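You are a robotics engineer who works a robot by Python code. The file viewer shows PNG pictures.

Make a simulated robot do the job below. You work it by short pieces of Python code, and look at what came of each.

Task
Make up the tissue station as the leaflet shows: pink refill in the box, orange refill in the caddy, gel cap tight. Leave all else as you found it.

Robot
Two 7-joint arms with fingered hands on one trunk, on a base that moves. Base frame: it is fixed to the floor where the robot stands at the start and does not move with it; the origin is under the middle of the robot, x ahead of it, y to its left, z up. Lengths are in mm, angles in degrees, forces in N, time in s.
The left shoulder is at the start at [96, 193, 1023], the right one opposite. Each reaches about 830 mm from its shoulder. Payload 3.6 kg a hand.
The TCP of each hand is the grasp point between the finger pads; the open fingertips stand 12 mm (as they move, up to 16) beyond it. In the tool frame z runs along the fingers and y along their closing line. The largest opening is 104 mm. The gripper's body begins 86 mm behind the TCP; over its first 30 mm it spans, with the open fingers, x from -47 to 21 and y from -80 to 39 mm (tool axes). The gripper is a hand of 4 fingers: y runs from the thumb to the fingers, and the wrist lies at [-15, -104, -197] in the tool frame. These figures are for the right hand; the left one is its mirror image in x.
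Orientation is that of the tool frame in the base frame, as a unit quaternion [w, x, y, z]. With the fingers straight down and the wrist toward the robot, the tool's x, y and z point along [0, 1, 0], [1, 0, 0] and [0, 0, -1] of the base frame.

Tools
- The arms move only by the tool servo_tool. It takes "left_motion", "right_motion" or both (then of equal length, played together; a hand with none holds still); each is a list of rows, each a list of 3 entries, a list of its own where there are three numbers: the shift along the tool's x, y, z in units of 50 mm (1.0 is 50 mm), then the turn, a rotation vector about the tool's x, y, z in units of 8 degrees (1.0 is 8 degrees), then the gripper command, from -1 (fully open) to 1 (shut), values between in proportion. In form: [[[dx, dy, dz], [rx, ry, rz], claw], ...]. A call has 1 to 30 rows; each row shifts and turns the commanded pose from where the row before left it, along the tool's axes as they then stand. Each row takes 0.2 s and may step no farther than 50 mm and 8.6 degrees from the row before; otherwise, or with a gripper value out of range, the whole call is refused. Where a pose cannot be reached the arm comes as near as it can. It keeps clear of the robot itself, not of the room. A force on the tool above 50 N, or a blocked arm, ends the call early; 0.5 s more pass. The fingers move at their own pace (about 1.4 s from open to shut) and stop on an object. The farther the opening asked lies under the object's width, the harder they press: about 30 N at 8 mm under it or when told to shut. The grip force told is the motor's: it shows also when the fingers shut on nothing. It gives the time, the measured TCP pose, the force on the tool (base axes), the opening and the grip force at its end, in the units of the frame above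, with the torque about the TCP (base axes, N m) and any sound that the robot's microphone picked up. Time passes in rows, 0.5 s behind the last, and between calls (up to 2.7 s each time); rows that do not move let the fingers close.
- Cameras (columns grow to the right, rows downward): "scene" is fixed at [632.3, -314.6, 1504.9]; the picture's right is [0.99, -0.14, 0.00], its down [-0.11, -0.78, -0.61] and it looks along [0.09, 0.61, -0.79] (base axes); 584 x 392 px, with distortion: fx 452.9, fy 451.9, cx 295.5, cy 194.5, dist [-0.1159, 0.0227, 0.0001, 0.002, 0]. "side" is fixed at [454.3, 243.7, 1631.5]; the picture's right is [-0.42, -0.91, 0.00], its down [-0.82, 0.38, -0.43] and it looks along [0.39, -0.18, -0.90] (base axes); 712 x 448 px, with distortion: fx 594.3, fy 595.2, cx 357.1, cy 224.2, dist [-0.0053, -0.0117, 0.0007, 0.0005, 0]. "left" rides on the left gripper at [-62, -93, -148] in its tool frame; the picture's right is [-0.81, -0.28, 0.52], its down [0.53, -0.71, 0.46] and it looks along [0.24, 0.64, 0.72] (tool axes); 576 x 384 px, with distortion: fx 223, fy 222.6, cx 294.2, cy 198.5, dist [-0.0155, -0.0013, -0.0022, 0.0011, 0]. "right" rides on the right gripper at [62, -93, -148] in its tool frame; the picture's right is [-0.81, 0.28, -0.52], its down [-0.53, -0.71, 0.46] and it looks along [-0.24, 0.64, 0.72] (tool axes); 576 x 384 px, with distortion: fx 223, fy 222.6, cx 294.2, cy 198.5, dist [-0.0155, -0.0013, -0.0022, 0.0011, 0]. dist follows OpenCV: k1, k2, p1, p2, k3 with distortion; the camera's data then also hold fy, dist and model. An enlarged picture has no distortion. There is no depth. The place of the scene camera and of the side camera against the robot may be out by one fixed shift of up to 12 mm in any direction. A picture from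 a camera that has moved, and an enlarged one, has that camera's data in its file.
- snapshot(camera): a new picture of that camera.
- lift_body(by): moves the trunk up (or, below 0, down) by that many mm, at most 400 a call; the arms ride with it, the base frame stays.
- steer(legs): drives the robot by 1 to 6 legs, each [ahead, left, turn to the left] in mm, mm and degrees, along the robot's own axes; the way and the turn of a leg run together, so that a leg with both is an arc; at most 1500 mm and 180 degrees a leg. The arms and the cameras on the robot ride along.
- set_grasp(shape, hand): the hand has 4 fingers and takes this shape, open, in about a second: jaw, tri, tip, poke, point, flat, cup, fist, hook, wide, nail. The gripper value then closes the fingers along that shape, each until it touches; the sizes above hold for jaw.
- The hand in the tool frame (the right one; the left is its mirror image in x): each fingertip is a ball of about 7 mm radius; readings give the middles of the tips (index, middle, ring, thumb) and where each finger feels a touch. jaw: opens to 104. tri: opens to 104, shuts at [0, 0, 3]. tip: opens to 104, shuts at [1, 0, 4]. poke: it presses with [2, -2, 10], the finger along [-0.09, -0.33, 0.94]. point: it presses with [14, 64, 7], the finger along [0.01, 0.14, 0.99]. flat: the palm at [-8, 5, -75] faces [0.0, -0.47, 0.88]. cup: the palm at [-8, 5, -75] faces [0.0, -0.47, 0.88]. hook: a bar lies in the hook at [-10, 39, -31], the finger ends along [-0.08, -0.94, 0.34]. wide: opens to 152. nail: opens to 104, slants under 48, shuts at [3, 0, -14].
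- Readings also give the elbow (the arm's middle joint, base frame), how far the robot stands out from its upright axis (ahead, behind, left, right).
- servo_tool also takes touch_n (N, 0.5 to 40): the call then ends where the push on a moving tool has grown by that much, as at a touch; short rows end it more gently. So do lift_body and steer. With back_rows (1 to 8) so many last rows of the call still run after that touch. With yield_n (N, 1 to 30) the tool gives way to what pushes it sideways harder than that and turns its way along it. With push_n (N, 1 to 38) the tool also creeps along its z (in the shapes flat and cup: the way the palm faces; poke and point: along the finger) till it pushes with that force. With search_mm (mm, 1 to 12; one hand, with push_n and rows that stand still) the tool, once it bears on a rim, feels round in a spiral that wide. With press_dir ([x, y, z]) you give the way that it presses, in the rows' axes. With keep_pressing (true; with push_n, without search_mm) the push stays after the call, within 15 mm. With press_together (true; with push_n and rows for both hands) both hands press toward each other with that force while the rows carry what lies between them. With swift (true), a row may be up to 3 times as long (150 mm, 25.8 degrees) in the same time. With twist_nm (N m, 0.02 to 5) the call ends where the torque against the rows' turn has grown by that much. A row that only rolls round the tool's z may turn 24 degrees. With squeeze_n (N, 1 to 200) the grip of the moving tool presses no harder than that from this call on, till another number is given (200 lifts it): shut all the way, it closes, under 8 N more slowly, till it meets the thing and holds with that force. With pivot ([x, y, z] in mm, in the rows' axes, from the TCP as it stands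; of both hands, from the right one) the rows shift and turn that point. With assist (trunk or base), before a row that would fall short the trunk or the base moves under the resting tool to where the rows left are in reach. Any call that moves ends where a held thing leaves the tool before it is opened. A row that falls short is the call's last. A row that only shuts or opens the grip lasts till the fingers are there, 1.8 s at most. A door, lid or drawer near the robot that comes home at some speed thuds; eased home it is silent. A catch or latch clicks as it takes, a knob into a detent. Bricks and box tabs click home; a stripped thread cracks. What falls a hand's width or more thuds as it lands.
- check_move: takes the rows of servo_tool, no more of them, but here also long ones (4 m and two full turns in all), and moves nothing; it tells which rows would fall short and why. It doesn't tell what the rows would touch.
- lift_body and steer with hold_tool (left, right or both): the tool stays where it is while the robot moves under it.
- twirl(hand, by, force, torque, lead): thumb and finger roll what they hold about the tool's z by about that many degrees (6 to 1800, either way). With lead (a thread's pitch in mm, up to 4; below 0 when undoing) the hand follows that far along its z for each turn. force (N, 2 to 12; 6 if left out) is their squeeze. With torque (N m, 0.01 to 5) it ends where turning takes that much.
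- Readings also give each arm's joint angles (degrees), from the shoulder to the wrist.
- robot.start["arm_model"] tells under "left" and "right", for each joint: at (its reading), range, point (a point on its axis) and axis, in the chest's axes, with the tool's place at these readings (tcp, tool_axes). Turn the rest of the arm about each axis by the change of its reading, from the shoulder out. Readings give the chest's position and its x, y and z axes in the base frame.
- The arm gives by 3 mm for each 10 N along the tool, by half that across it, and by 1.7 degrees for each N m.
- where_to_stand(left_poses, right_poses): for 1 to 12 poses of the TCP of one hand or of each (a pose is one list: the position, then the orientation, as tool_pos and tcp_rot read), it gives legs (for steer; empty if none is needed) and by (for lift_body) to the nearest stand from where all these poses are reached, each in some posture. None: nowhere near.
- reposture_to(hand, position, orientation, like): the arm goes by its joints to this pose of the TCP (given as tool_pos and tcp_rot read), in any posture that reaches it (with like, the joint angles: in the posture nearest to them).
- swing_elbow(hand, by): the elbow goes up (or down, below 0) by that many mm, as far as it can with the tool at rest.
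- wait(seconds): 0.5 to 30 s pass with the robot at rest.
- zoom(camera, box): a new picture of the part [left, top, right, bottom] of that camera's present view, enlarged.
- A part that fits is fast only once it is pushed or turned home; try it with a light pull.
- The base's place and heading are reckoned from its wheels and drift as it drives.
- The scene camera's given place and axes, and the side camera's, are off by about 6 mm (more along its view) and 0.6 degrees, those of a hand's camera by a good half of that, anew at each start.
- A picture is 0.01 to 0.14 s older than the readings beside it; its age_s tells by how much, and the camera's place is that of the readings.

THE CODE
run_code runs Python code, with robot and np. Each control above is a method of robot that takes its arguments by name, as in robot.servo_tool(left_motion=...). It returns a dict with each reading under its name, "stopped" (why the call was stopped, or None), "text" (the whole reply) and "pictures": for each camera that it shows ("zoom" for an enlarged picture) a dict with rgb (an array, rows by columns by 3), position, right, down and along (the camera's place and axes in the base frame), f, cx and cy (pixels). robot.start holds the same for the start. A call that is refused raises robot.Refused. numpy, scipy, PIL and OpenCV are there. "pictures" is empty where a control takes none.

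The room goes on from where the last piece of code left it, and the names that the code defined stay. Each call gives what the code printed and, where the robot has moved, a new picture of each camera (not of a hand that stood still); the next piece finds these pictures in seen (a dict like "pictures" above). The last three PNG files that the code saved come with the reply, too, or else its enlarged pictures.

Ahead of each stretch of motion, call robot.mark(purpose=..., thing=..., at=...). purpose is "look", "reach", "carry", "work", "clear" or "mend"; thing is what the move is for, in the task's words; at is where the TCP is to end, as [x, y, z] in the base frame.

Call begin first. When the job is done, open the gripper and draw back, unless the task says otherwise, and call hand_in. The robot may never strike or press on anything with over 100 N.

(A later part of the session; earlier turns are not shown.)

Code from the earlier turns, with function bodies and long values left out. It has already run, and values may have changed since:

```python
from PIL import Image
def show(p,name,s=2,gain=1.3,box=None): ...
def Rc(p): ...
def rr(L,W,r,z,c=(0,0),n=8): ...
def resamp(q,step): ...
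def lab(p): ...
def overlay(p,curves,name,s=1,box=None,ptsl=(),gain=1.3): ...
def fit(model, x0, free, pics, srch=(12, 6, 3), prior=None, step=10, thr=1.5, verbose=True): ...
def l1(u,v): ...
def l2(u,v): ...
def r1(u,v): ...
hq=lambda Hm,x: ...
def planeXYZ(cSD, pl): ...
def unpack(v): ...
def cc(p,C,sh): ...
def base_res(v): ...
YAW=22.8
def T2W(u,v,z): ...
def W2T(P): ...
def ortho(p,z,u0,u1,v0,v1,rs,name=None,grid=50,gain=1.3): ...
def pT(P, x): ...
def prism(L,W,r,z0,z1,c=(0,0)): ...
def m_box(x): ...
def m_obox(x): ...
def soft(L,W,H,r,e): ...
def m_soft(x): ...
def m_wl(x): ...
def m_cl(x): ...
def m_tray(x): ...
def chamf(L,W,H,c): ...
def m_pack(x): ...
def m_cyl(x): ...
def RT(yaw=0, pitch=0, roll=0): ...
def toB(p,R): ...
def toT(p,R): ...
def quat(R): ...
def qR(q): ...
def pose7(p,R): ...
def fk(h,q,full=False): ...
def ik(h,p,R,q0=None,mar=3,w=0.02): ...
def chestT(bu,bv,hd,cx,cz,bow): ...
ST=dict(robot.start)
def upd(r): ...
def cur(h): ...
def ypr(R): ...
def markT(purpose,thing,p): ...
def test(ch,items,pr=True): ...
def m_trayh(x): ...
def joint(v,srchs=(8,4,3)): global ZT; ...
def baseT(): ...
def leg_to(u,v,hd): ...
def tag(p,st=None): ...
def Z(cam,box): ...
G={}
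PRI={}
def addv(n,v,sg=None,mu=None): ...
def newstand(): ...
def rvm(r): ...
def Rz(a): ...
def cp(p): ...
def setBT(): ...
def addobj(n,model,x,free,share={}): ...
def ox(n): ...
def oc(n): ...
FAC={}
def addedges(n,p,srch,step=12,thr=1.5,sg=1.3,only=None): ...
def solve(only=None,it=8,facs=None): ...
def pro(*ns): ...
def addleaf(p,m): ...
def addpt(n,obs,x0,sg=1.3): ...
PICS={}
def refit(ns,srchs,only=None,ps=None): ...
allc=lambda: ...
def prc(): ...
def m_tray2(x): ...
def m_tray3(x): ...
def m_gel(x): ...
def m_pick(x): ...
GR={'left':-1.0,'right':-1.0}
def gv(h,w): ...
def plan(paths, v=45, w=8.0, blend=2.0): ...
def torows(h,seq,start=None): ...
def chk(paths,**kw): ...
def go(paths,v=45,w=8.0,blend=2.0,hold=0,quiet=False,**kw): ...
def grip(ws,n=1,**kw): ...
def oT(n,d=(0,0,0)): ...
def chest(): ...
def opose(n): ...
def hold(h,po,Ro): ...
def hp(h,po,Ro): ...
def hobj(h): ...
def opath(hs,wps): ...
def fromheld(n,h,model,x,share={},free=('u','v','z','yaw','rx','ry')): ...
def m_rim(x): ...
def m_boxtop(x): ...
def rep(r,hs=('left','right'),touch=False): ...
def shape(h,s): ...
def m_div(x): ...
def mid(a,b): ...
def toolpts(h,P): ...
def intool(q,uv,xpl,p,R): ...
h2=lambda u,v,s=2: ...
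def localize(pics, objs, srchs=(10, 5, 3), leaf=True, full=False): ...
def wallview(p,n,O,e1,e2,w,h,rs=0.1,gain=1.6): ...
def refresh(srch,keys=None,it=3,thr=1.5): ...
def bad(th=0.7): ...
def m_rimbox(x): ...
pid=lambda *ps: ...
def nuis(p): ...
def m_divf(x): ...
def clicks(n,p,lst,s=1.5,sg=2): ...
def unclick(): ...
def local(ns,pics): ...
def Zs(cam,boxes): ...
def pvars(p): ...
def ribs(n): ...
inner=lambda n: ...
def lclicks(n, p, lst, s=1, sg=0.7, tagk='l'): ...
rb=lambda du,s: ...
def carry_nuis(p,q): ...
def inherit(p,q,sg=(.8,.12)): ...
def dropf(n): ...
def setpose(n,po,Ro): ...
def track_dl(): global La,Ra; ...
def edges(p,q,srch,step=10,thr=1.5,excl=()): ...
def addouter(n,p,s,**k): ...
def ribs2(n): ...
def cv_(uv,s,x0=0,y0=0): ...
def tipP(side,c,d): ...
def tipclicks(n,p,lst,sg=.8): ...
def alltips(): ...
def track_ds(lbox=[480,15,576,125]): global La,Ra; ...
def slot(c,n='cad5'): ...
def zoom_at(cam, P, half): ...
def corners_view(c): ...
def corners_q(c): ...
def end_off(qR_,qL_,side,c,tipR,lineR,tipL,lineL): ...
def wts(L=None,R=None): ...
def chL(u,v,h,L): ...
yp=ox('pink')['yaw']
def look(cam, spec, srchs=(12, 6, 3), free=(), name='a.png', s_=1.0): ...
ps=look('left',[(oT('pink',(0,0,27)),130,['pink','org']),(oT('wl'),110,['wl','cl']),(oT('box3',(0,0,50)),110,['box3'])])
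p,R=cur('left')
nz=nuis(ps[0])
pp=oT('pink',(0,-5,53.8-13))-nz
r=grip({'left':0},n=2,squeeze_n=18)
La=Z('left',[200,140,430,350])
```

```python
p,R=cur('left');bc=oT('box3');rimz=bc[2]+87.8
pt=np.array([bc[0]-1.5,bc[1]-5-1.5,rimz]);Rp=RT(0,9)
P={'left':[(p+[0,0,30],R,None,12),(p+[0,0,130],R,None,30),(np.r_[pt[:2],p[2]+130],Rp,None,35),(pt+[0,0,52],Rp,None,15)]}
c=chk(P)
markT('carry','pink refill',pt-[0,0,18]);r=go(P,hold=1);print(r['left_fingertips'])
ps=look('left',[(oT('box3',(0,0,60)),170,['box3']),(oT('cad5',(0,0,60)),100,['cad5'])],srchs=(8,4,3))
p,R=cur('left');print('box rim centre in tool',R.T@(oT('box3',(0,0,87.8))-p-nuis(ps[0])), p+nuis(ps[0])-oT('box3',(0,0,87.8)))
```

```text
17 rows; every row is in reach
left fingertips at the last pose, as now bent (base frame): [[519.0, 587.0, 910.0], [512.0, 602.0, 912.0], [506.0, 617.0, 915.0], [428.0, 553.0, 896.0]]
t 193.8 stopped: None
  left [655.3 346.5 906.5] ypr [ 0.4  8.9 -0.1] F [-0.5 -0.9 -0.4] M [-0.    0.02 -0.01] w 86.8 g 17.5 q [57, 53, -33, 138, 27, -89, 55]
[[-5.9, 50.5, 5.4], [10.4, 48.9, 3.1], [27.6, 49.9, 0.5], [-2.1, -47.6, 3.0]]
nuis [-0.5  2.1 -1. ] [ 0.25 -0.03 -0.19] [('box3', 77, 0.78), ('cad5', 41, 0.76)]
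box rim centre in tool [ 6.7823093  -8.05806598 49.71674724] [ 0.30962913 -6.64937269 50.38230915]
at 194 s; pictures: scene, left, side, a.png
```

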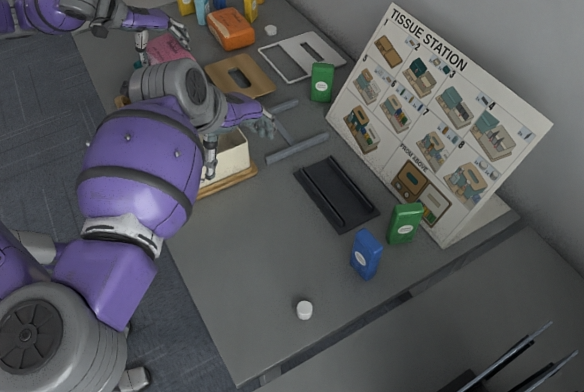

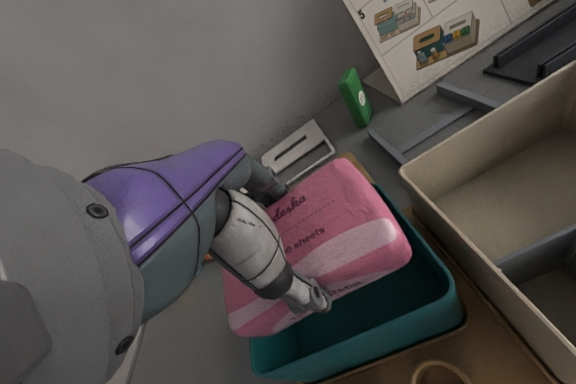

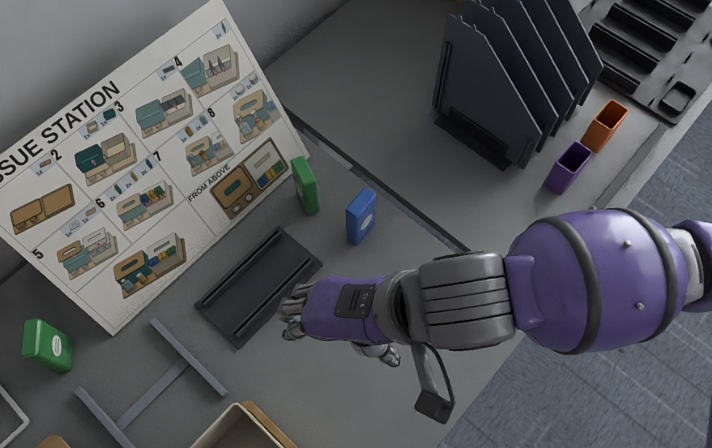

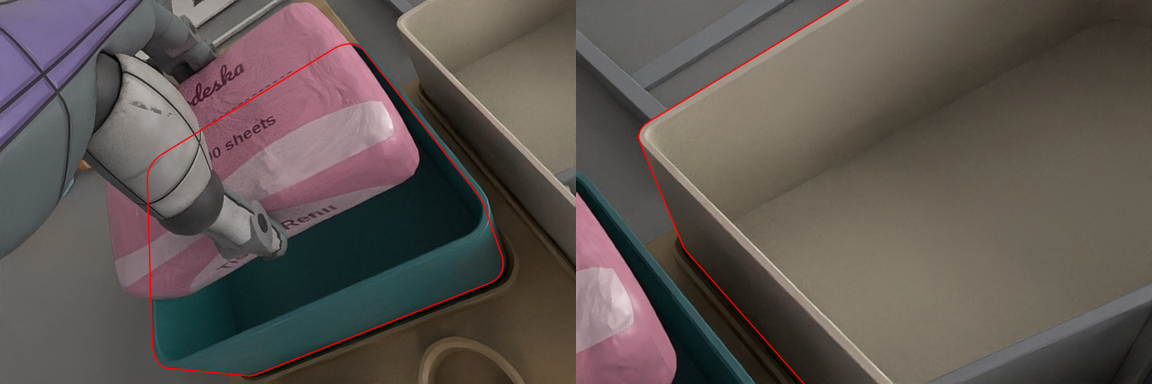

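```python
p,R=cur('left');d=np.array([-1.5,1.2,0])
r=go({'left':[(p+d+[0,0,-20],R,None,5),(p+d+[0,0,-72],R,None,5)]},blend=0,touch_n=4,hold=1);print('went',(cur('left')[0]-p).round(1))
La=Z('left',[190,130,480,384]);Sa=Z('scene',[125,25,225,115]);Image.fromarray(np.hstack([overlay(La,[],None,1.2,gain=1.7)[:460],overlay(Sa,[],None,1.2)[:460]])).save('a.png')
```

```text
t 197.6 stopped: stopped in row 16 (left hand): the force on the tool changed by as much as was asked; the commanded pose now l
  left [656.1 349.7 837.6] ypr [0.5 9.5 0.4] F [-1.5  0.2 -1.2] M [0.01 0.01 0.04] w 86.4 g 18.5 q [48, 53, -37, 134, 16, -78, 57]
went [  0.9   3.2 -68.9]
at 198 s; pictures: scene, left, side, a.png
```

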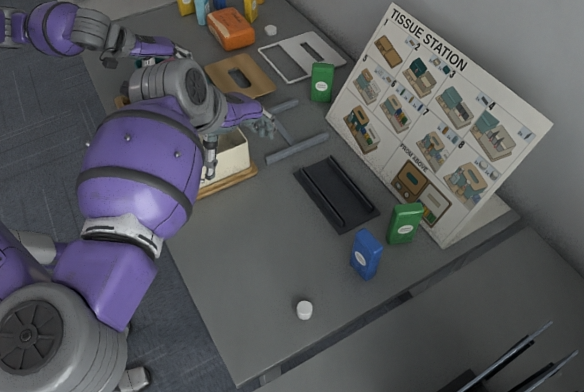

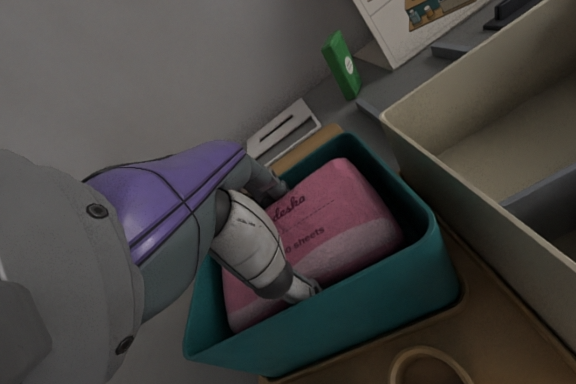

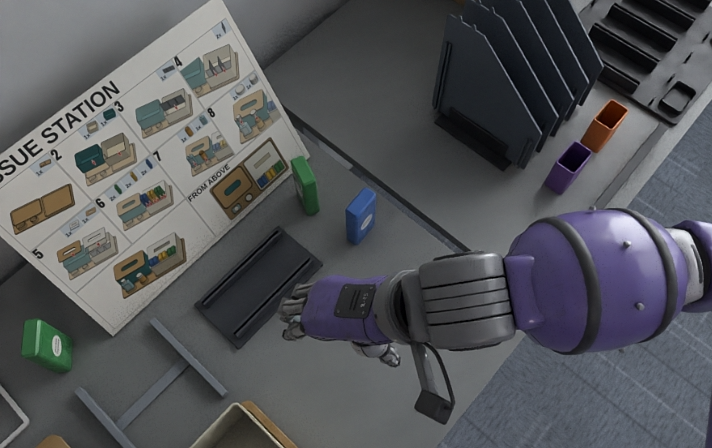

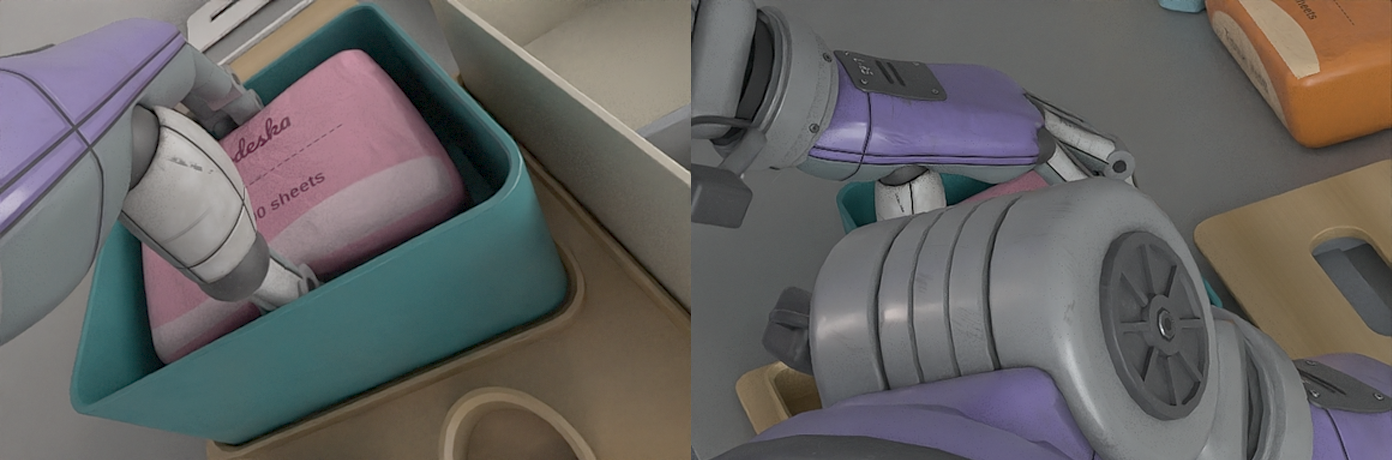

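```python
p,R=cur('left');markT('clear','pink refill',p+[0,0,60])
r=go({'left':[(p+[-2.5,0,0],R,97,1.3)]},blend=0,hold=3);print(r['left_fingertips'])
La=Z('left',[190,130,480,384]);show(La,'a.png',1.2,1.7)
```

```text
t 199.1 stopped: None
  left [652.8 349.  839.3] ypr [0.6 9.8 0.4] F [-1.3  0.6  0.7] M [-0.02 -0.25  0.13] w 96.2 g 0.0 q [48, 54, -37, 134, 15, -78, 58]
[[-5.7, 51.1, 4.0], [10.8, 53.0, 4.2], [28.8, 55.3, -0.4], [-0.1, -54.1, 2.2]]
at 199 s; pictures: scene, left, side, a.png
```

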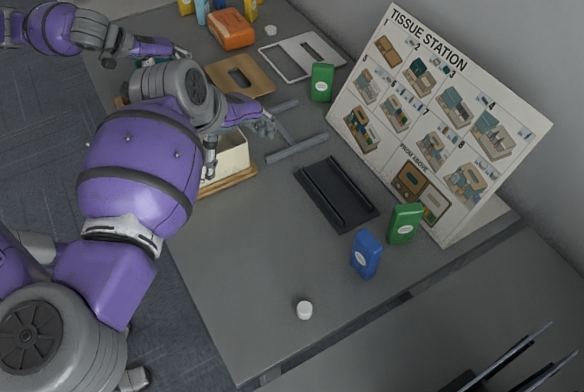

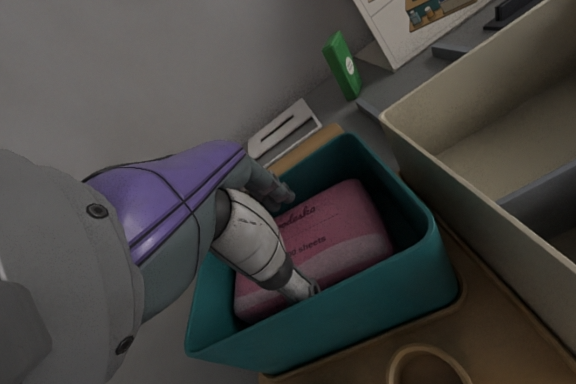

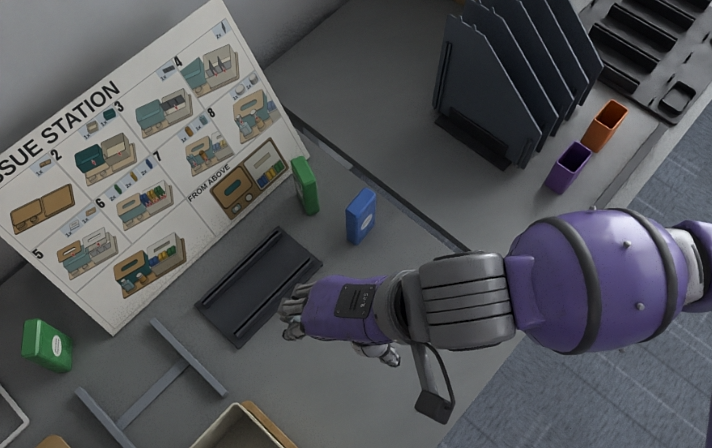

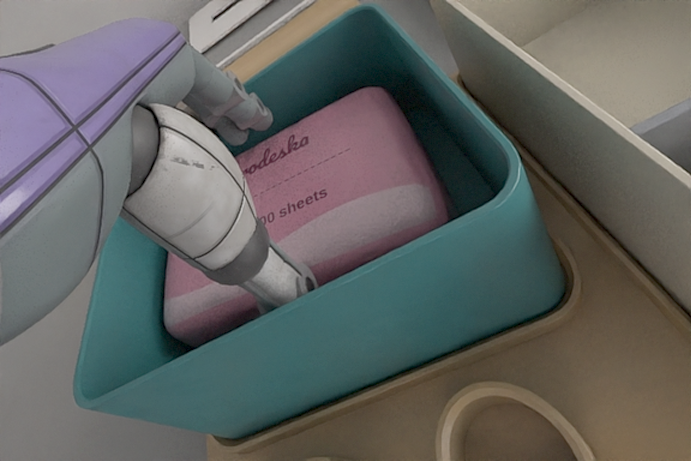

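```python
p,R=cur('left');pw=oT('wl',(41,-6,-1));yw=ox('wl')['yaw'];print(pw)
P={'left':[(p+[0,0,2],R,86,1.2),(p+[0,0,30],R,86,14),(p+[0,0,65],R,80,30),(pw+[-20,0,125],RT(yw),66),(pw+[0,0,40],RT(yw),64,30)]}
markT('reach','wooden lid',pw);r=go(P,blend=1.5,hold=1);print(r['left_fingertips'])
def m_wl2(x): return [('hull',pT(prism(x['L'],x['W'],x['r'],-x['t'],0),x)),('loop',pT(rr(x['sl'],x['sw'],x['sl']/2-.05,0),x))]
addobj('wl2',m_wl2,dict(ox('wl'),sl=34.5,sw=100),['u','v','z','yaw','t','sl','sw'],{'L':'box.L','W':'box.W'})
for q in PICS['wl']: addedges('wl2',q,3)
ps=look('left',[(oT('wl'),150,['wl2']),(oT('cl'),100,['cl']),(oT('box3',(60,0,60)),130,['box3'])],free=['wl2'],srchs=(10,5,3))
pro('wl2');p,R=cur('left');print('lid top centre in tool',R.T@(oT('wl2')-p-nuis(ps[0])))
```

```text
[867.0114558  341.7178951  779.80508722]
t 200.2 stopped: stopped in row 2 (left hand): the held thing left the tool; the commanded pose is now the measured one
  left [650.5 350.6 838.8] ypr [0.4 9.7 0.5] F [-3.3 -0.1  4. ] M [-0.04  0.09  0.01] w 53.6 g 17.7 q [48, 54, -37, 135, 16, -78, 58]
[[-5.5, 34.4, 6.5], [10.6, 40.9, 3.4], [26.9, 46.5, 0.3], [-1.3, -25.7, 4.4]]
nuis [ 1.5  1.4 -0.7] [0.01 0.06 0.18] [('wl2', 47, 0.38), ('cl', 111, 0.97), ('box3', 51, 0.84)]
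wl2 {'u': '825.8±0.1', 'v': '347.6±0.1', 'z': '780.7±0.1', 'yaw': '-0.0±0.1', 't': '3.8±0.2', 'sl': '33.5±0.2', 'sw': '99.0±0.4', 'L': '130.8±0.1', 'W': '178.7±0.1'} [('sc', 93, 0.9), ('sc', 118, 0.92), ('le', 62, 0.97), ('le', 94, 0.98), ('ri', 83, 0.84), ('le', 47, 0.38)]
lid top centre in tool [ -6.15084049 161.68827269  85.77849654]
at 201 s; pictures: scene, side, a.png
```

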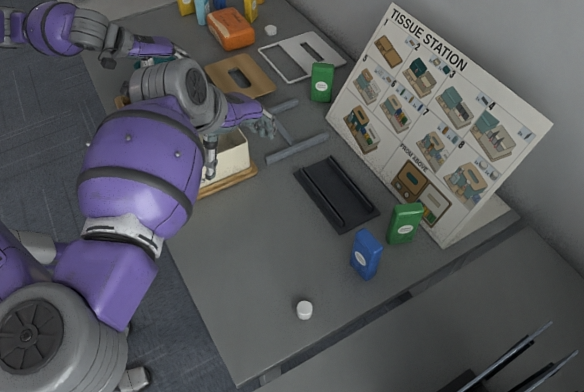

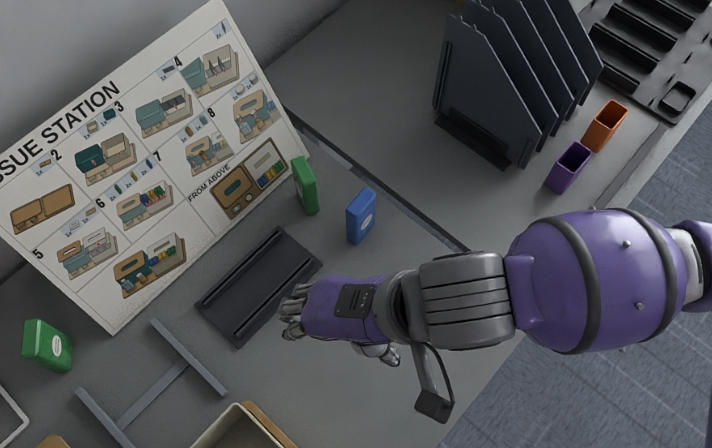

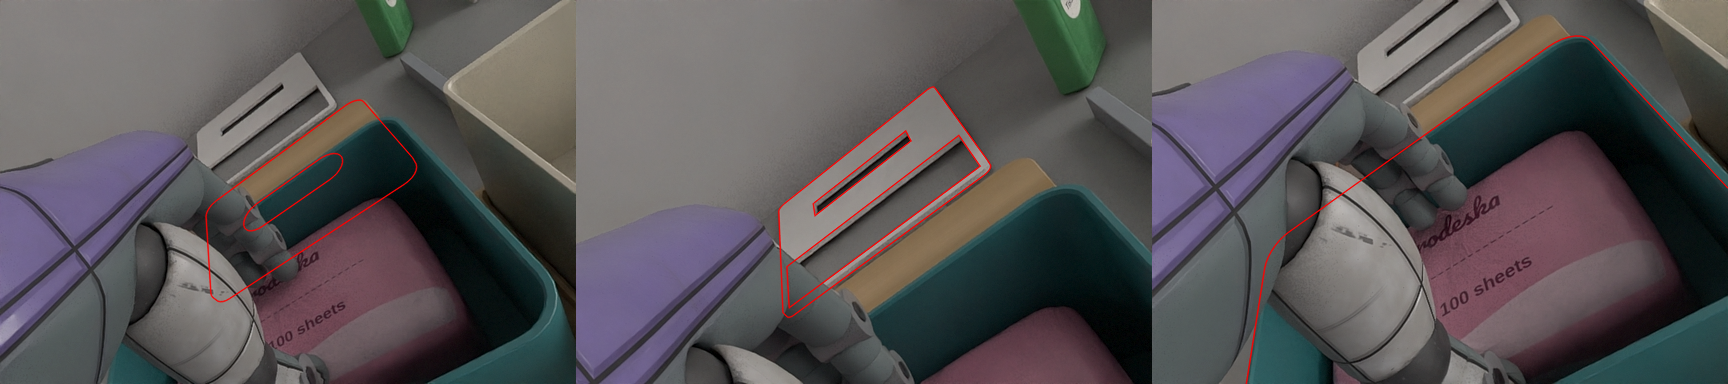

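```python
for k in [k for k,F in FAC.items() if any(F.get('p') is q for q in ps)]: del FAC[k]
p,R=cur('left');markT('clear','pink refill',p+[0,0,65])
GR['left']=gv('left',75)
r=go({'left':[(p+[2,0,10],R,75,4),(p+[2,0,65],R,75,20)]},blend=1);print(r['left_fingertips'])
La=Z('left',[190,130,480,384]);show(La,'a.png',1,1.7)
```

```text
t 202.6 stopped: None
  left [654.  350.8 902.9] ypr [0.4 9.9 0.5] F [ 0.2 -0.3  0.1] M [-0.01  0.03  0.02] w 87.0 g 0.2 q [56, 54, -33, 139, 26, -88, 55]
[[-6.6, 50.3, 4.5], [11.3, 51.2, 3.5], [27.3, 50.2, -0.2], [-0.1, -51.3, 3.0]]
at 203 s; pictures: scene, left, side, a.png
```

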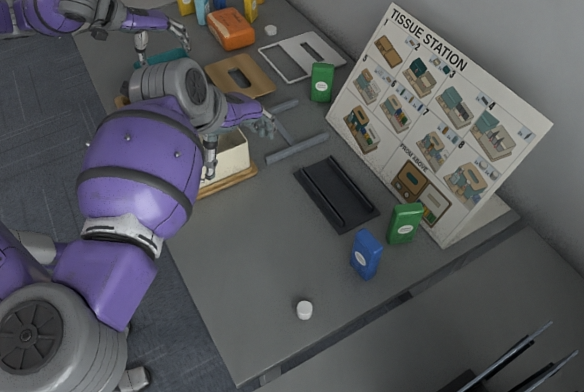

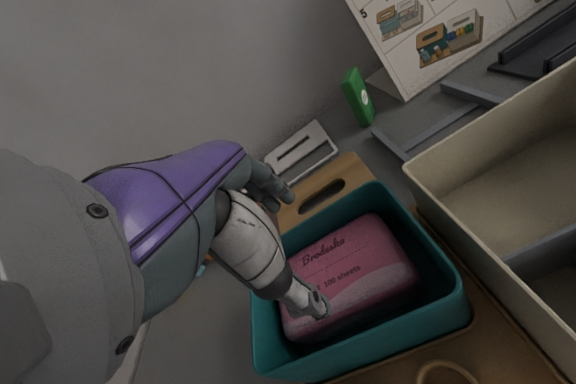

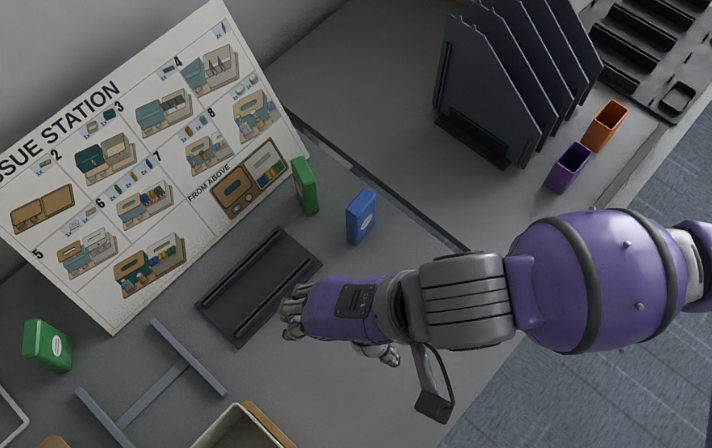

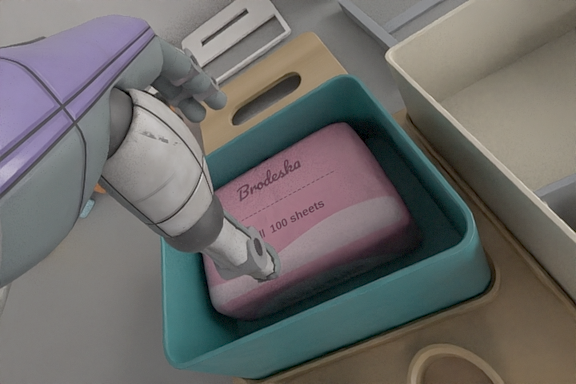

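```python
P={'left':[(pw+[-20,0,125],RT(yw),66),(pw+[0,0,40],RT(yw),64,30)]}
markT('reach','wooden lid',pw);r=go(P,blend=1.5,hold=1);print(r['left_fingertips'])
if not r['stopped']:
    ps=look('left',[(oT('wl'),150,['wl2']),(oT('cl'),120,['cl']),(oT('g1',(0,0,50)),80,['g1'])],free=['wl2'],srchs=(10,5,3))
    pro('wl2');p,R=cur('left');print('lid top centre in tool',R.T@(oT('wl2')-p-nuis(ps[0])))
```

```text
t 205.1 stopped: None
  left [866.5 342.4 822. ] ypr [ 0.2 -0.1  0.1] F [ 0.7  0.2 -0.1] M [ 0.01  0.03 -0.04] w 65.2 g 0.2 q [80, 26, -42, 72, 30, -69, 29]
[[-6.5, 39.8, 4.5], [10.6, 38.9, 4.0], [26.4, 40.1, 0.4], [0.1, -40.3, 2.5]]
nuis [ 2.8  1.1 -0.7] [ 0.24  0.4  -0.03] [('wl2', 113, 0.92), ('cl', 132, 0.86), ('g1', 63, 0.86)]
wl2 {'u': '825.8±0.1', 'v': '347.4±0.1', 'z': '780.7±0.1', 'yaw': '-0.0±0.1', 't': '3.6±0.2', 'sl': '33.3±0.2', 'sw': '98.4±0.3', 'L': '130.8±0.1', 'W': '178.7±0.1'} [('sc', 93, 0.88), ('sc', 118, 0.93), ('le', 62, 0.97), ('le', 94, 0.93), ('ri', 83, 0.83), ('le', 113, 0.92)]
lid top centre in tool [  3.93523426 -43.44123111  40.68334292]
at 205 s; pictures: scene, left, side, a.png
```

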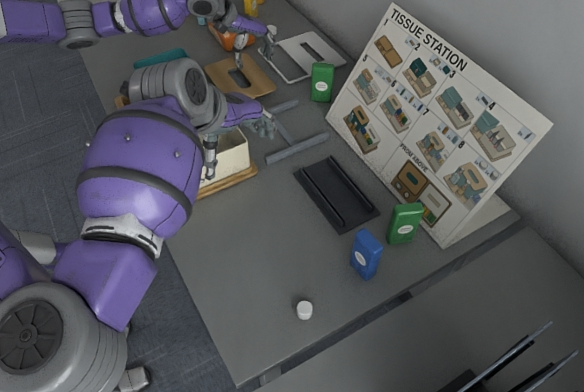

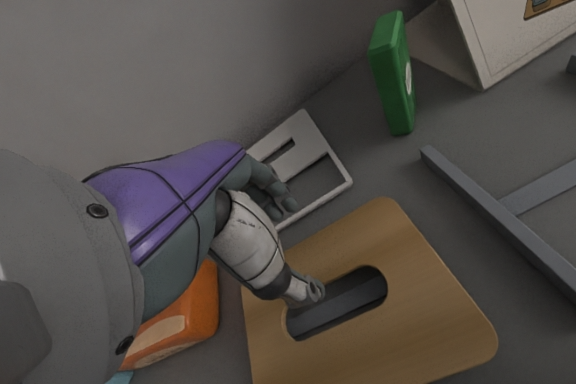

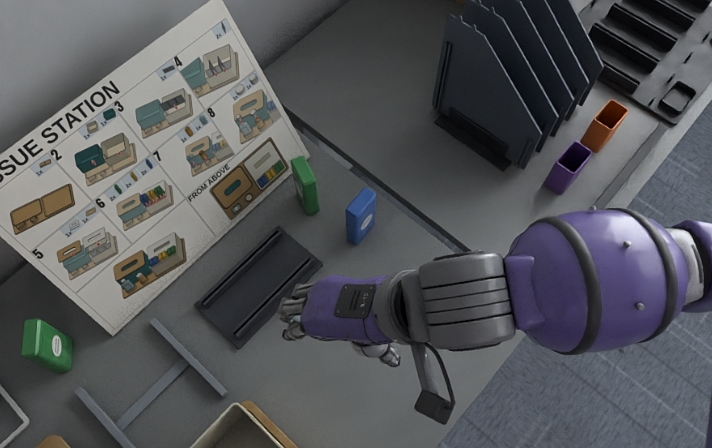

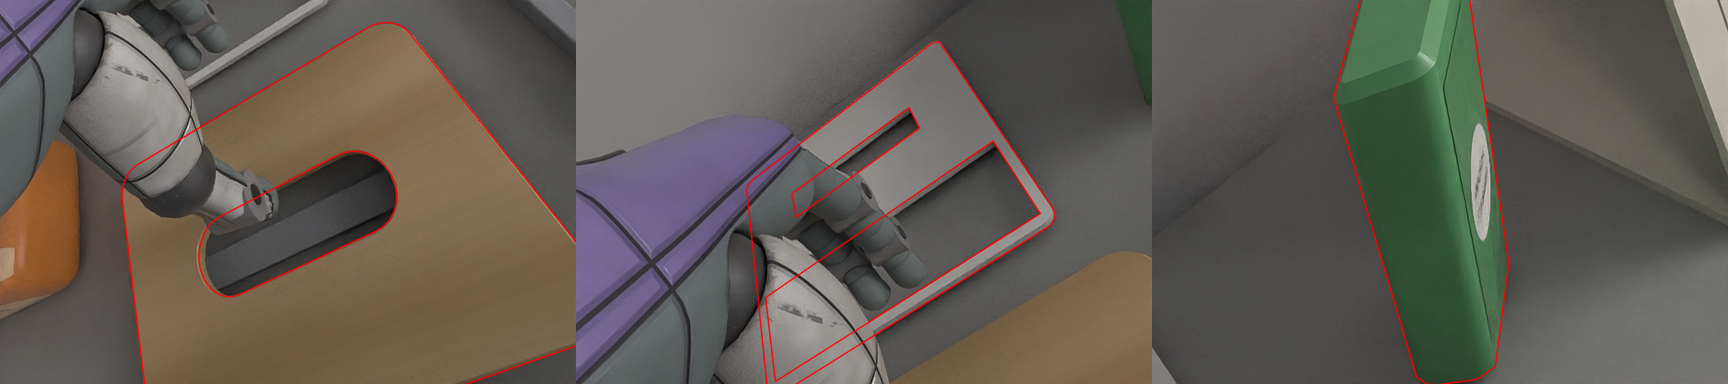

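```python
nz=nuis(ps[0]);pw=oT('wl2',(41,-5,-1.5))-nz
r=go({'left':[(pw,RT(0),64,14)]},blend=1,hold=1)
r=grip({'left':0},n=2,squeeze_n=20);rep(r,[],True);print(r['left_fingertips'])
p,R=cur('left');hold('left',oT('wl2')-nz,Rz(0))
r=go({'left':[(p+[0,0,25],R,None,8)]},blend=1);print(r['left_fingertips'])
La=zoom_at('left',hobj('left')[0],170);Sa=Z('scene',[190,25,300,110])
fromheld('wlH','left',m_wl2,ox('wl2'))
Image.fromarray(np.hstack([overlay(cp(La),oc('wlH'),None,1.2)[:460],overlay(cp(Sa),oc('wlH'),None,1.2)[:460]])).save('a.png')
```

```text
t 206.6 stopped: None
  left [865.8 340.3 779.2] ypr [-0.2 -0.   0. ] F [ 0.2  0.2 -1.2] M [-0.02 -0.01  0.01] w 65.2 g 0.1 q [78, 25, -44, 69, 29, -63, 29]
t 208.3 stopped: None
  left [865.9 340.2 779.2] ypr [-0.2 -0.   0. ] F [ 0.9 -0.3 -0.1] M [ 0.02  0.   -0.03] w 31.3 g 20.0 q [78, 25, -44, 69, 29, -63, 29]
t 208.3 stopped: None
  > left_touch: [[-7.9, 29.2, -33.8], -, -, [-0.6, -18.6, -22.2]]
[[-5.0, 14.4, 1.0], [11.0, 16.6, 1.1], [27.2, 22.6, -1.0], [-0.7, -10.1, -2.2]]
t 209.8 stopped: None
  left [864.7 339.8 804.1] ypr [-0.2 -0.3  0.1] F [-0.6  0.6  2.2] M [0.04 0.19 0.01] w 12.3 g 20.0 q [80, 26, -43, 71, 30, -66, 29]
[[-5.1, 4.2, 0.7], [10.8, 4.5, -0.7], [26.3, 14.1, -2.0], [-0.1, -7.1, -0.9]]
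at 210 s; pictures: scene, left, side, a.png
```

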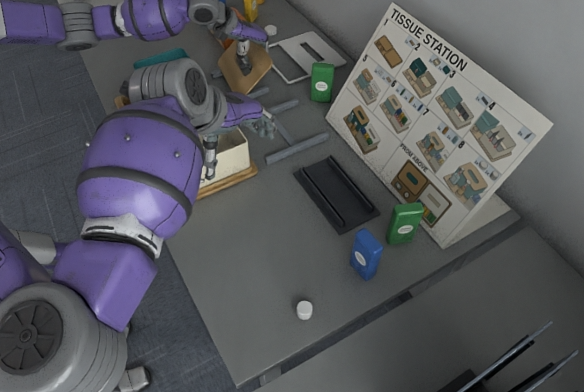

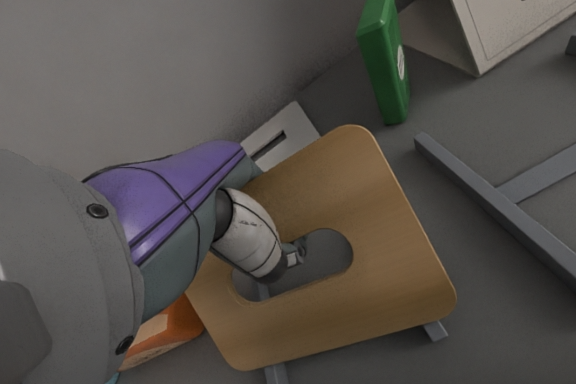

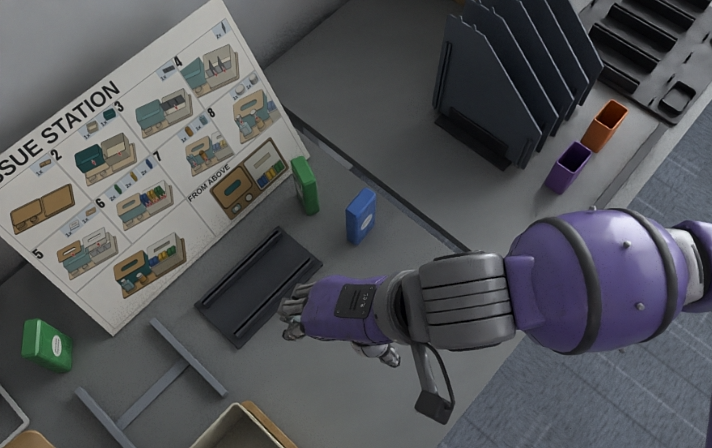

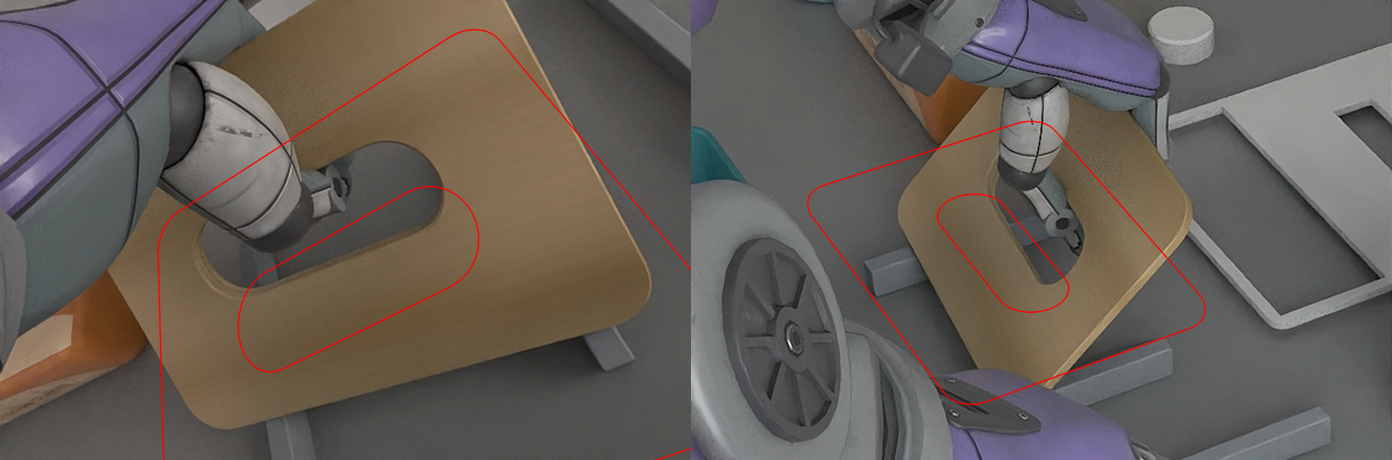

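```python
La=Z('left',[165,110,480,384]);Sa=Z('scene',[195,30,295,110]);Rq=zoom_at('right',(830,347,790),70)
addobj('wlH',m_wl2,dict(ox('wl2'),u=838,v=345,z=815,yaw=0,rx=0,ry=-35),['u','v','z','yaw','rx','ry']);PRI['wlH.ry']=(-35,20)
inherit(La,ps[0],(1,.15))
for s in (30,20,12,6,3):
    for q in (La,Sa): addedges('wlH',q,s,thr=3)
    solve(local(['wlH'],[]),it=4)
pro('wlH');print(pT(np.array([[-65,80,-3],[-65,-80,-3],[65,80,0],[65,-80,0]]),ox('wlH'))@Rz(YAW))
Image.fromarray(np.hstack([overlay(cp(q),oc('wlH'),None,1.1,gain=1.5)[:420] for q in (La,Sa,Rq)])).save('a.png')
```

```text
wlH {'u': '840.9±0.1', 'v': '346.8±0.1', 'z': '821.3±0.1', 'yaw': '-6.8±0.1', 'rx': '0.1±0.1', 'ry': '-43.9±0.2'} [('le', 117, 0.74), ('sc', 80, 0.68)]
[[805.98189668 431.57567897 774.1749159 ]
 [787.01935455 272.70343572 773.99513474]
 [896.86266211 420.62389603 866.5315341 ]
 [877.90011998 261.75165278 866.35175294]]
at 210 s; pictures: a.png
```

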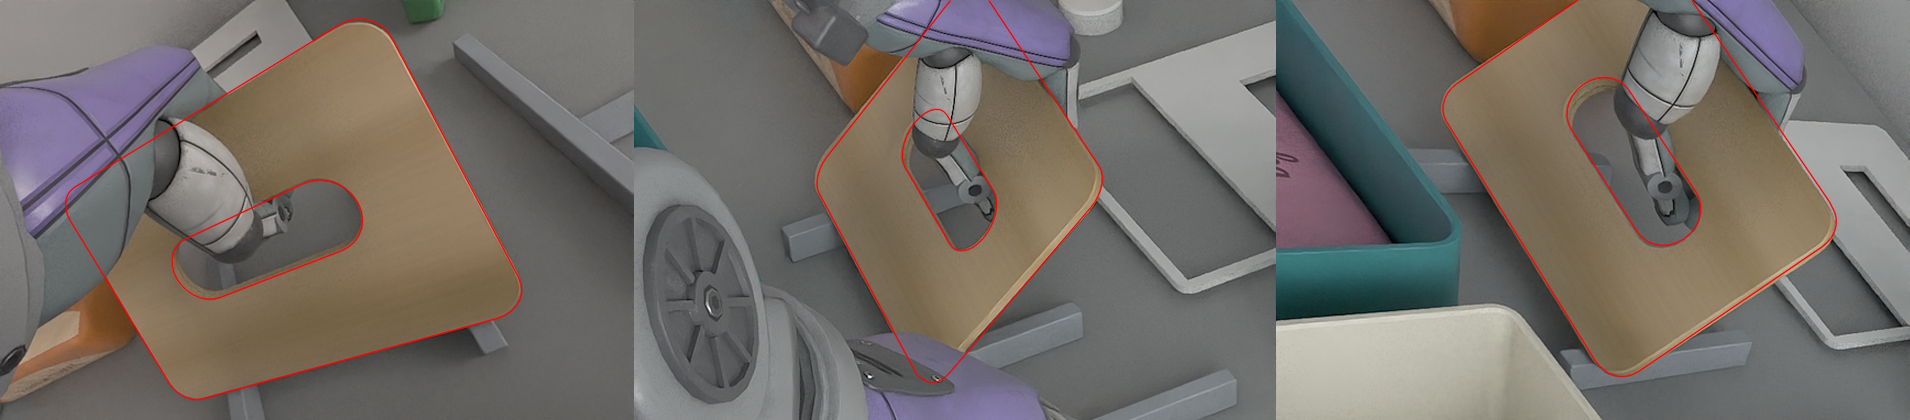

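```python
dropf('wlH');p,R=cur('left');markT('mend','wooden lid',p+[-5,0,-27])
GR['left']=gv('left',14)
r=go({'left':[(p+[0,0,-3],R,26,1.5),(p+[-5,0,-27],R,34,5)]},blend=0,touch_n=8,squeeze_n=6);print(r['left_fingertips'])
Sa=Z('scene',[195,30,295,110]);Rq=zoom_at('right',(830,347,790),70)
Image.fromarray(np.hstack([overlay(cp(q),[],None,1.1,gain=1.5)[:420] for q in (Sa,Rq)])).save('a.png')
```

```text
t 211.7 stopped: None
  left [859.6 341.5 776.5] ypr [-0.3 -0.   0. ] F [-0.4 -0.5  1. ] M [-0.04  0.07  0.  ] w 35.2 g 5.1 q [77, 26, -43, 70, 29, -63, 29]
[[-6.1, 24.6, 3.7], [10.8, 23.5, 3.9], [27.3, 27.9, -0.3], [0.2, -28.8, 2.3]]
at 212 s; pictures: scene, left, side, a.png
```

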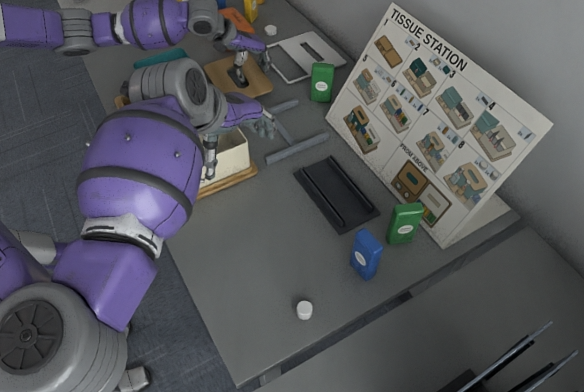

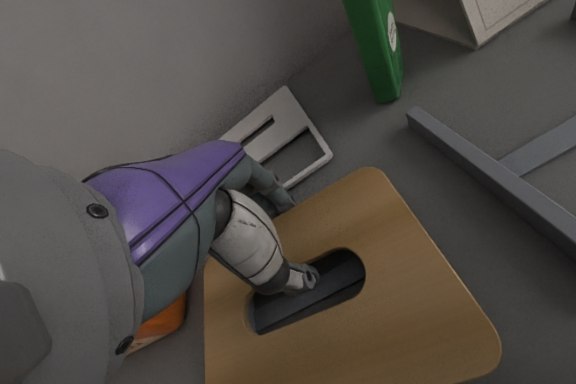

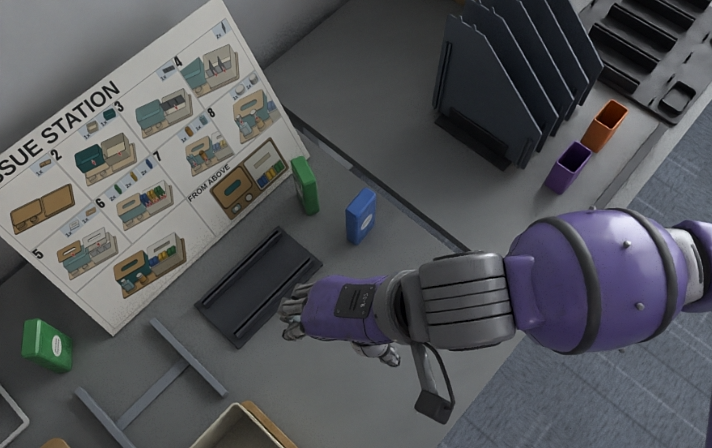

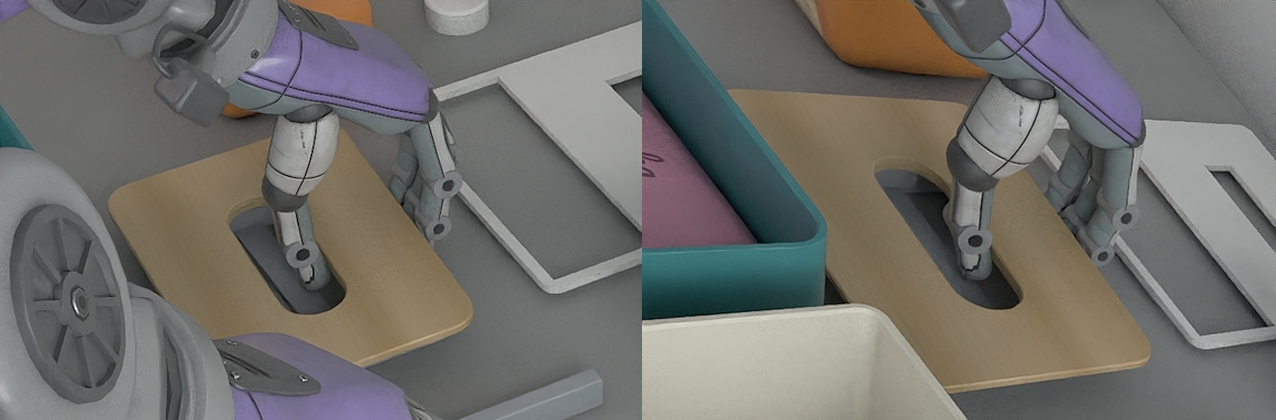

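```python
r=grip({'left':62},n=2);print(r['left_fingertips'])
La,Lb=Zs('left',[[190,150,510,384],[230,60,430,200]]);Sa=Z('scene',[195,40,295,120]);Rq=zoom_at('right',(830,347,780),60);Rb=zoom_at('right',oT('cad5',(0,0,50)),130);Rb['pid']=Rq['pid']
inherit(La,ps[0],(1.2,.2))
addobj('wl3',m_wl2,dict(ox('wl2'),u=815,v=345,yaw=-5,rx=0,ry=0),['u','v','z','yaw','rx','ry']);PRI['wl3.z']=(780.7,1)
for s in (25,12,6,3):
    for q in (La,Sa): addedges('wl3',q,s,thr=2.5)
    addedges('cl',Lb,min(s,6));addedges('g1',Lb,min(s,6));addedges('cad5',Rb,min(s,5));addedges('box3',Rb,min(s,5))
    if s<10: addedges('wl3',Rq,s,thr=2.5)
    solve(local(['wl3'],[La,Rq]),it=3)
pro('wl3');p,R=cur('left');print('lid in tool',R.T@(oT('wl3')-p-nuis(La)),nuis(La))
tips=(np.array(ST['left_fingertips'])@R.T+p+nuis(La))@Rz(YAW).T
Sb=zoom_at('scene',p+[10,0,8],26);Rc_=zoom_at('right',p+[10,0,8],30);Rc_['pid']=Rq['pid']
def ball(q,P,r=7): 
    q=cp(q);return ('loop',P+r*(np.outer(np.cos(np.linspace(0,6.28,30)),q['right'])+np.outer(np.sin(np.linspace(0,6.28,30)),q['down'])))
Image.fromarray(np.hstack([overlay(cp(q),oc('wl3')+[ball(q,t) for t in tips],None,1.5,gain=1.5)[:570] for q in (Sb,Rc_)])).save('a.png')
```

```text
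t 213.2 stopped: None
  left [859.7 341.3 776.7] ypr [-0.3 -0.   0. ] F [-0.2 -0.6  0.3] M [ 0.   -0.02 -0.01] w 65.6 g 0.1 q [77, 26, -43, 70, 29, -63, 29]
[[-6.1, 38.2, 4.0], [11.0, 38.6, 4.0], [27.6, 38.8, 1.6], [1.5, -40.0, 3.9]]
wl3 {'u': '822.3±0.2', 'v': '348.6±0.2', 'z': '781.2±0.2', 'yaw': '-2.3±0.1', 'rx': '0.4±0.1', 'ry': '-0.0±0.1'} [('le', 112, 0.91), ('sc', 90, 0.74), ('ri', 110, 0.91)]
lid in tool [  5.42270187 -40.3582933   -5.35875823] [ 2.92524132  1.64904559 -0.85071685]
at 213 s; pictures: scene, left, side, a.png
```

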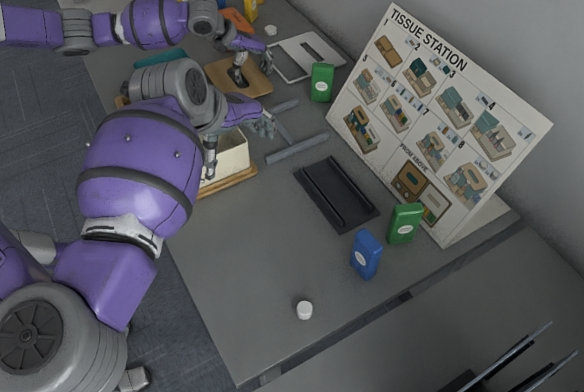

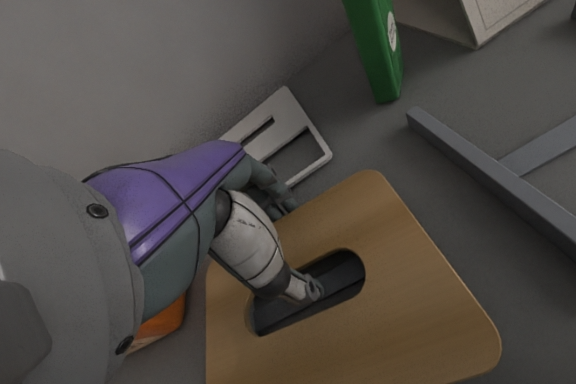

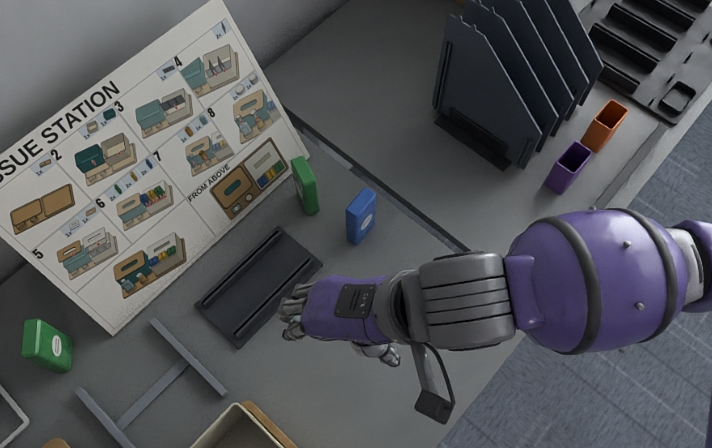

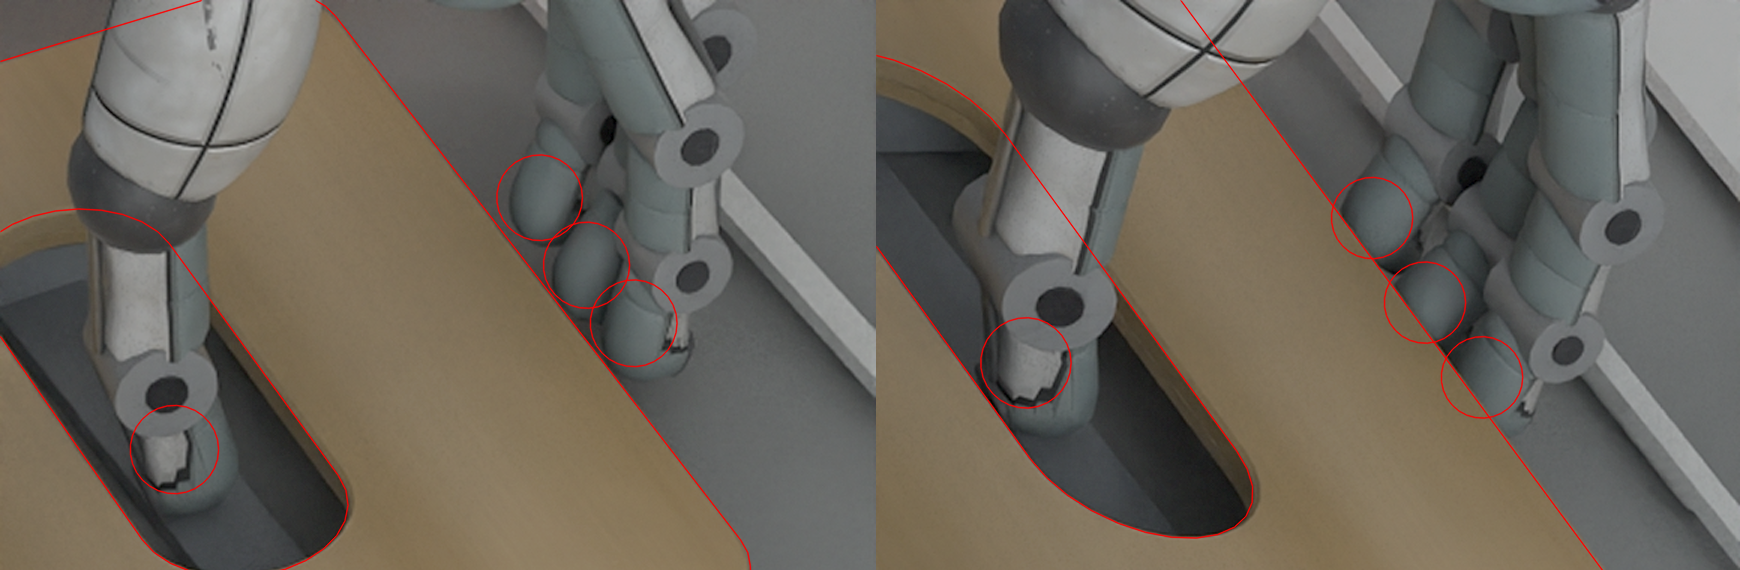

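```python
nz=nuis(La);p,R=cur('left');yw=ox('wl3')['yaw']
pt=oT('wl3',(-41,-9,0))-nz
markT('mend','wooden lid',pt+[0,0,11])
r=go({'left':[(p+[0,0,28],R,62,14),(pt+[0,0,26],RT(yw),16,14)]},blend=1,hold=1)
if not r['stopped']:
    r=go({'left':[(pt+[0,0,5],RT(yw),None,2)]},blend=0,touch_n=2,hold=2);print(r['left_fingertips']);rep(r,[],True)
    p,R=cur('left');print('TCP above model top',p[2]-pt[2])
```

```text
t 215.6 stopped: None
  left [778.7 337.4 807.5] ypr [-2.3 -0.   0. ] F [0.5 0.1 0. ] M [ 0.03 -0.01  0.03] w 14.9 g 0.0 q [68, 37, -42, 98, 30, -74, 38]
t 217.9 stopped: stopped in row 9 (left hand): the force on the tool changed by as much as was asked; the commanded pose now li
  left [777.5 340.5 797.2] ypr [-2.3 -0.   0. ] F [1.  0.  0.2] M [-0.01  0.01  0.  ] w 14.8 g 0.1 q [67, 37, -42, 97, 29, -72, 38]
[[-5.7, 15.5, 4.8], [11.6, 15.2, 4.5], [27.4, 16.3, 0.5], [0.3, -17.2, 2.6]]
t 217.9 stopped: stopped in row 9 (left hand): the force on the tool changed by as much as was asked; the commanded pose now li
TCP above model top 15.14124177385986
at 218 s; pictures: scene, left, side
```

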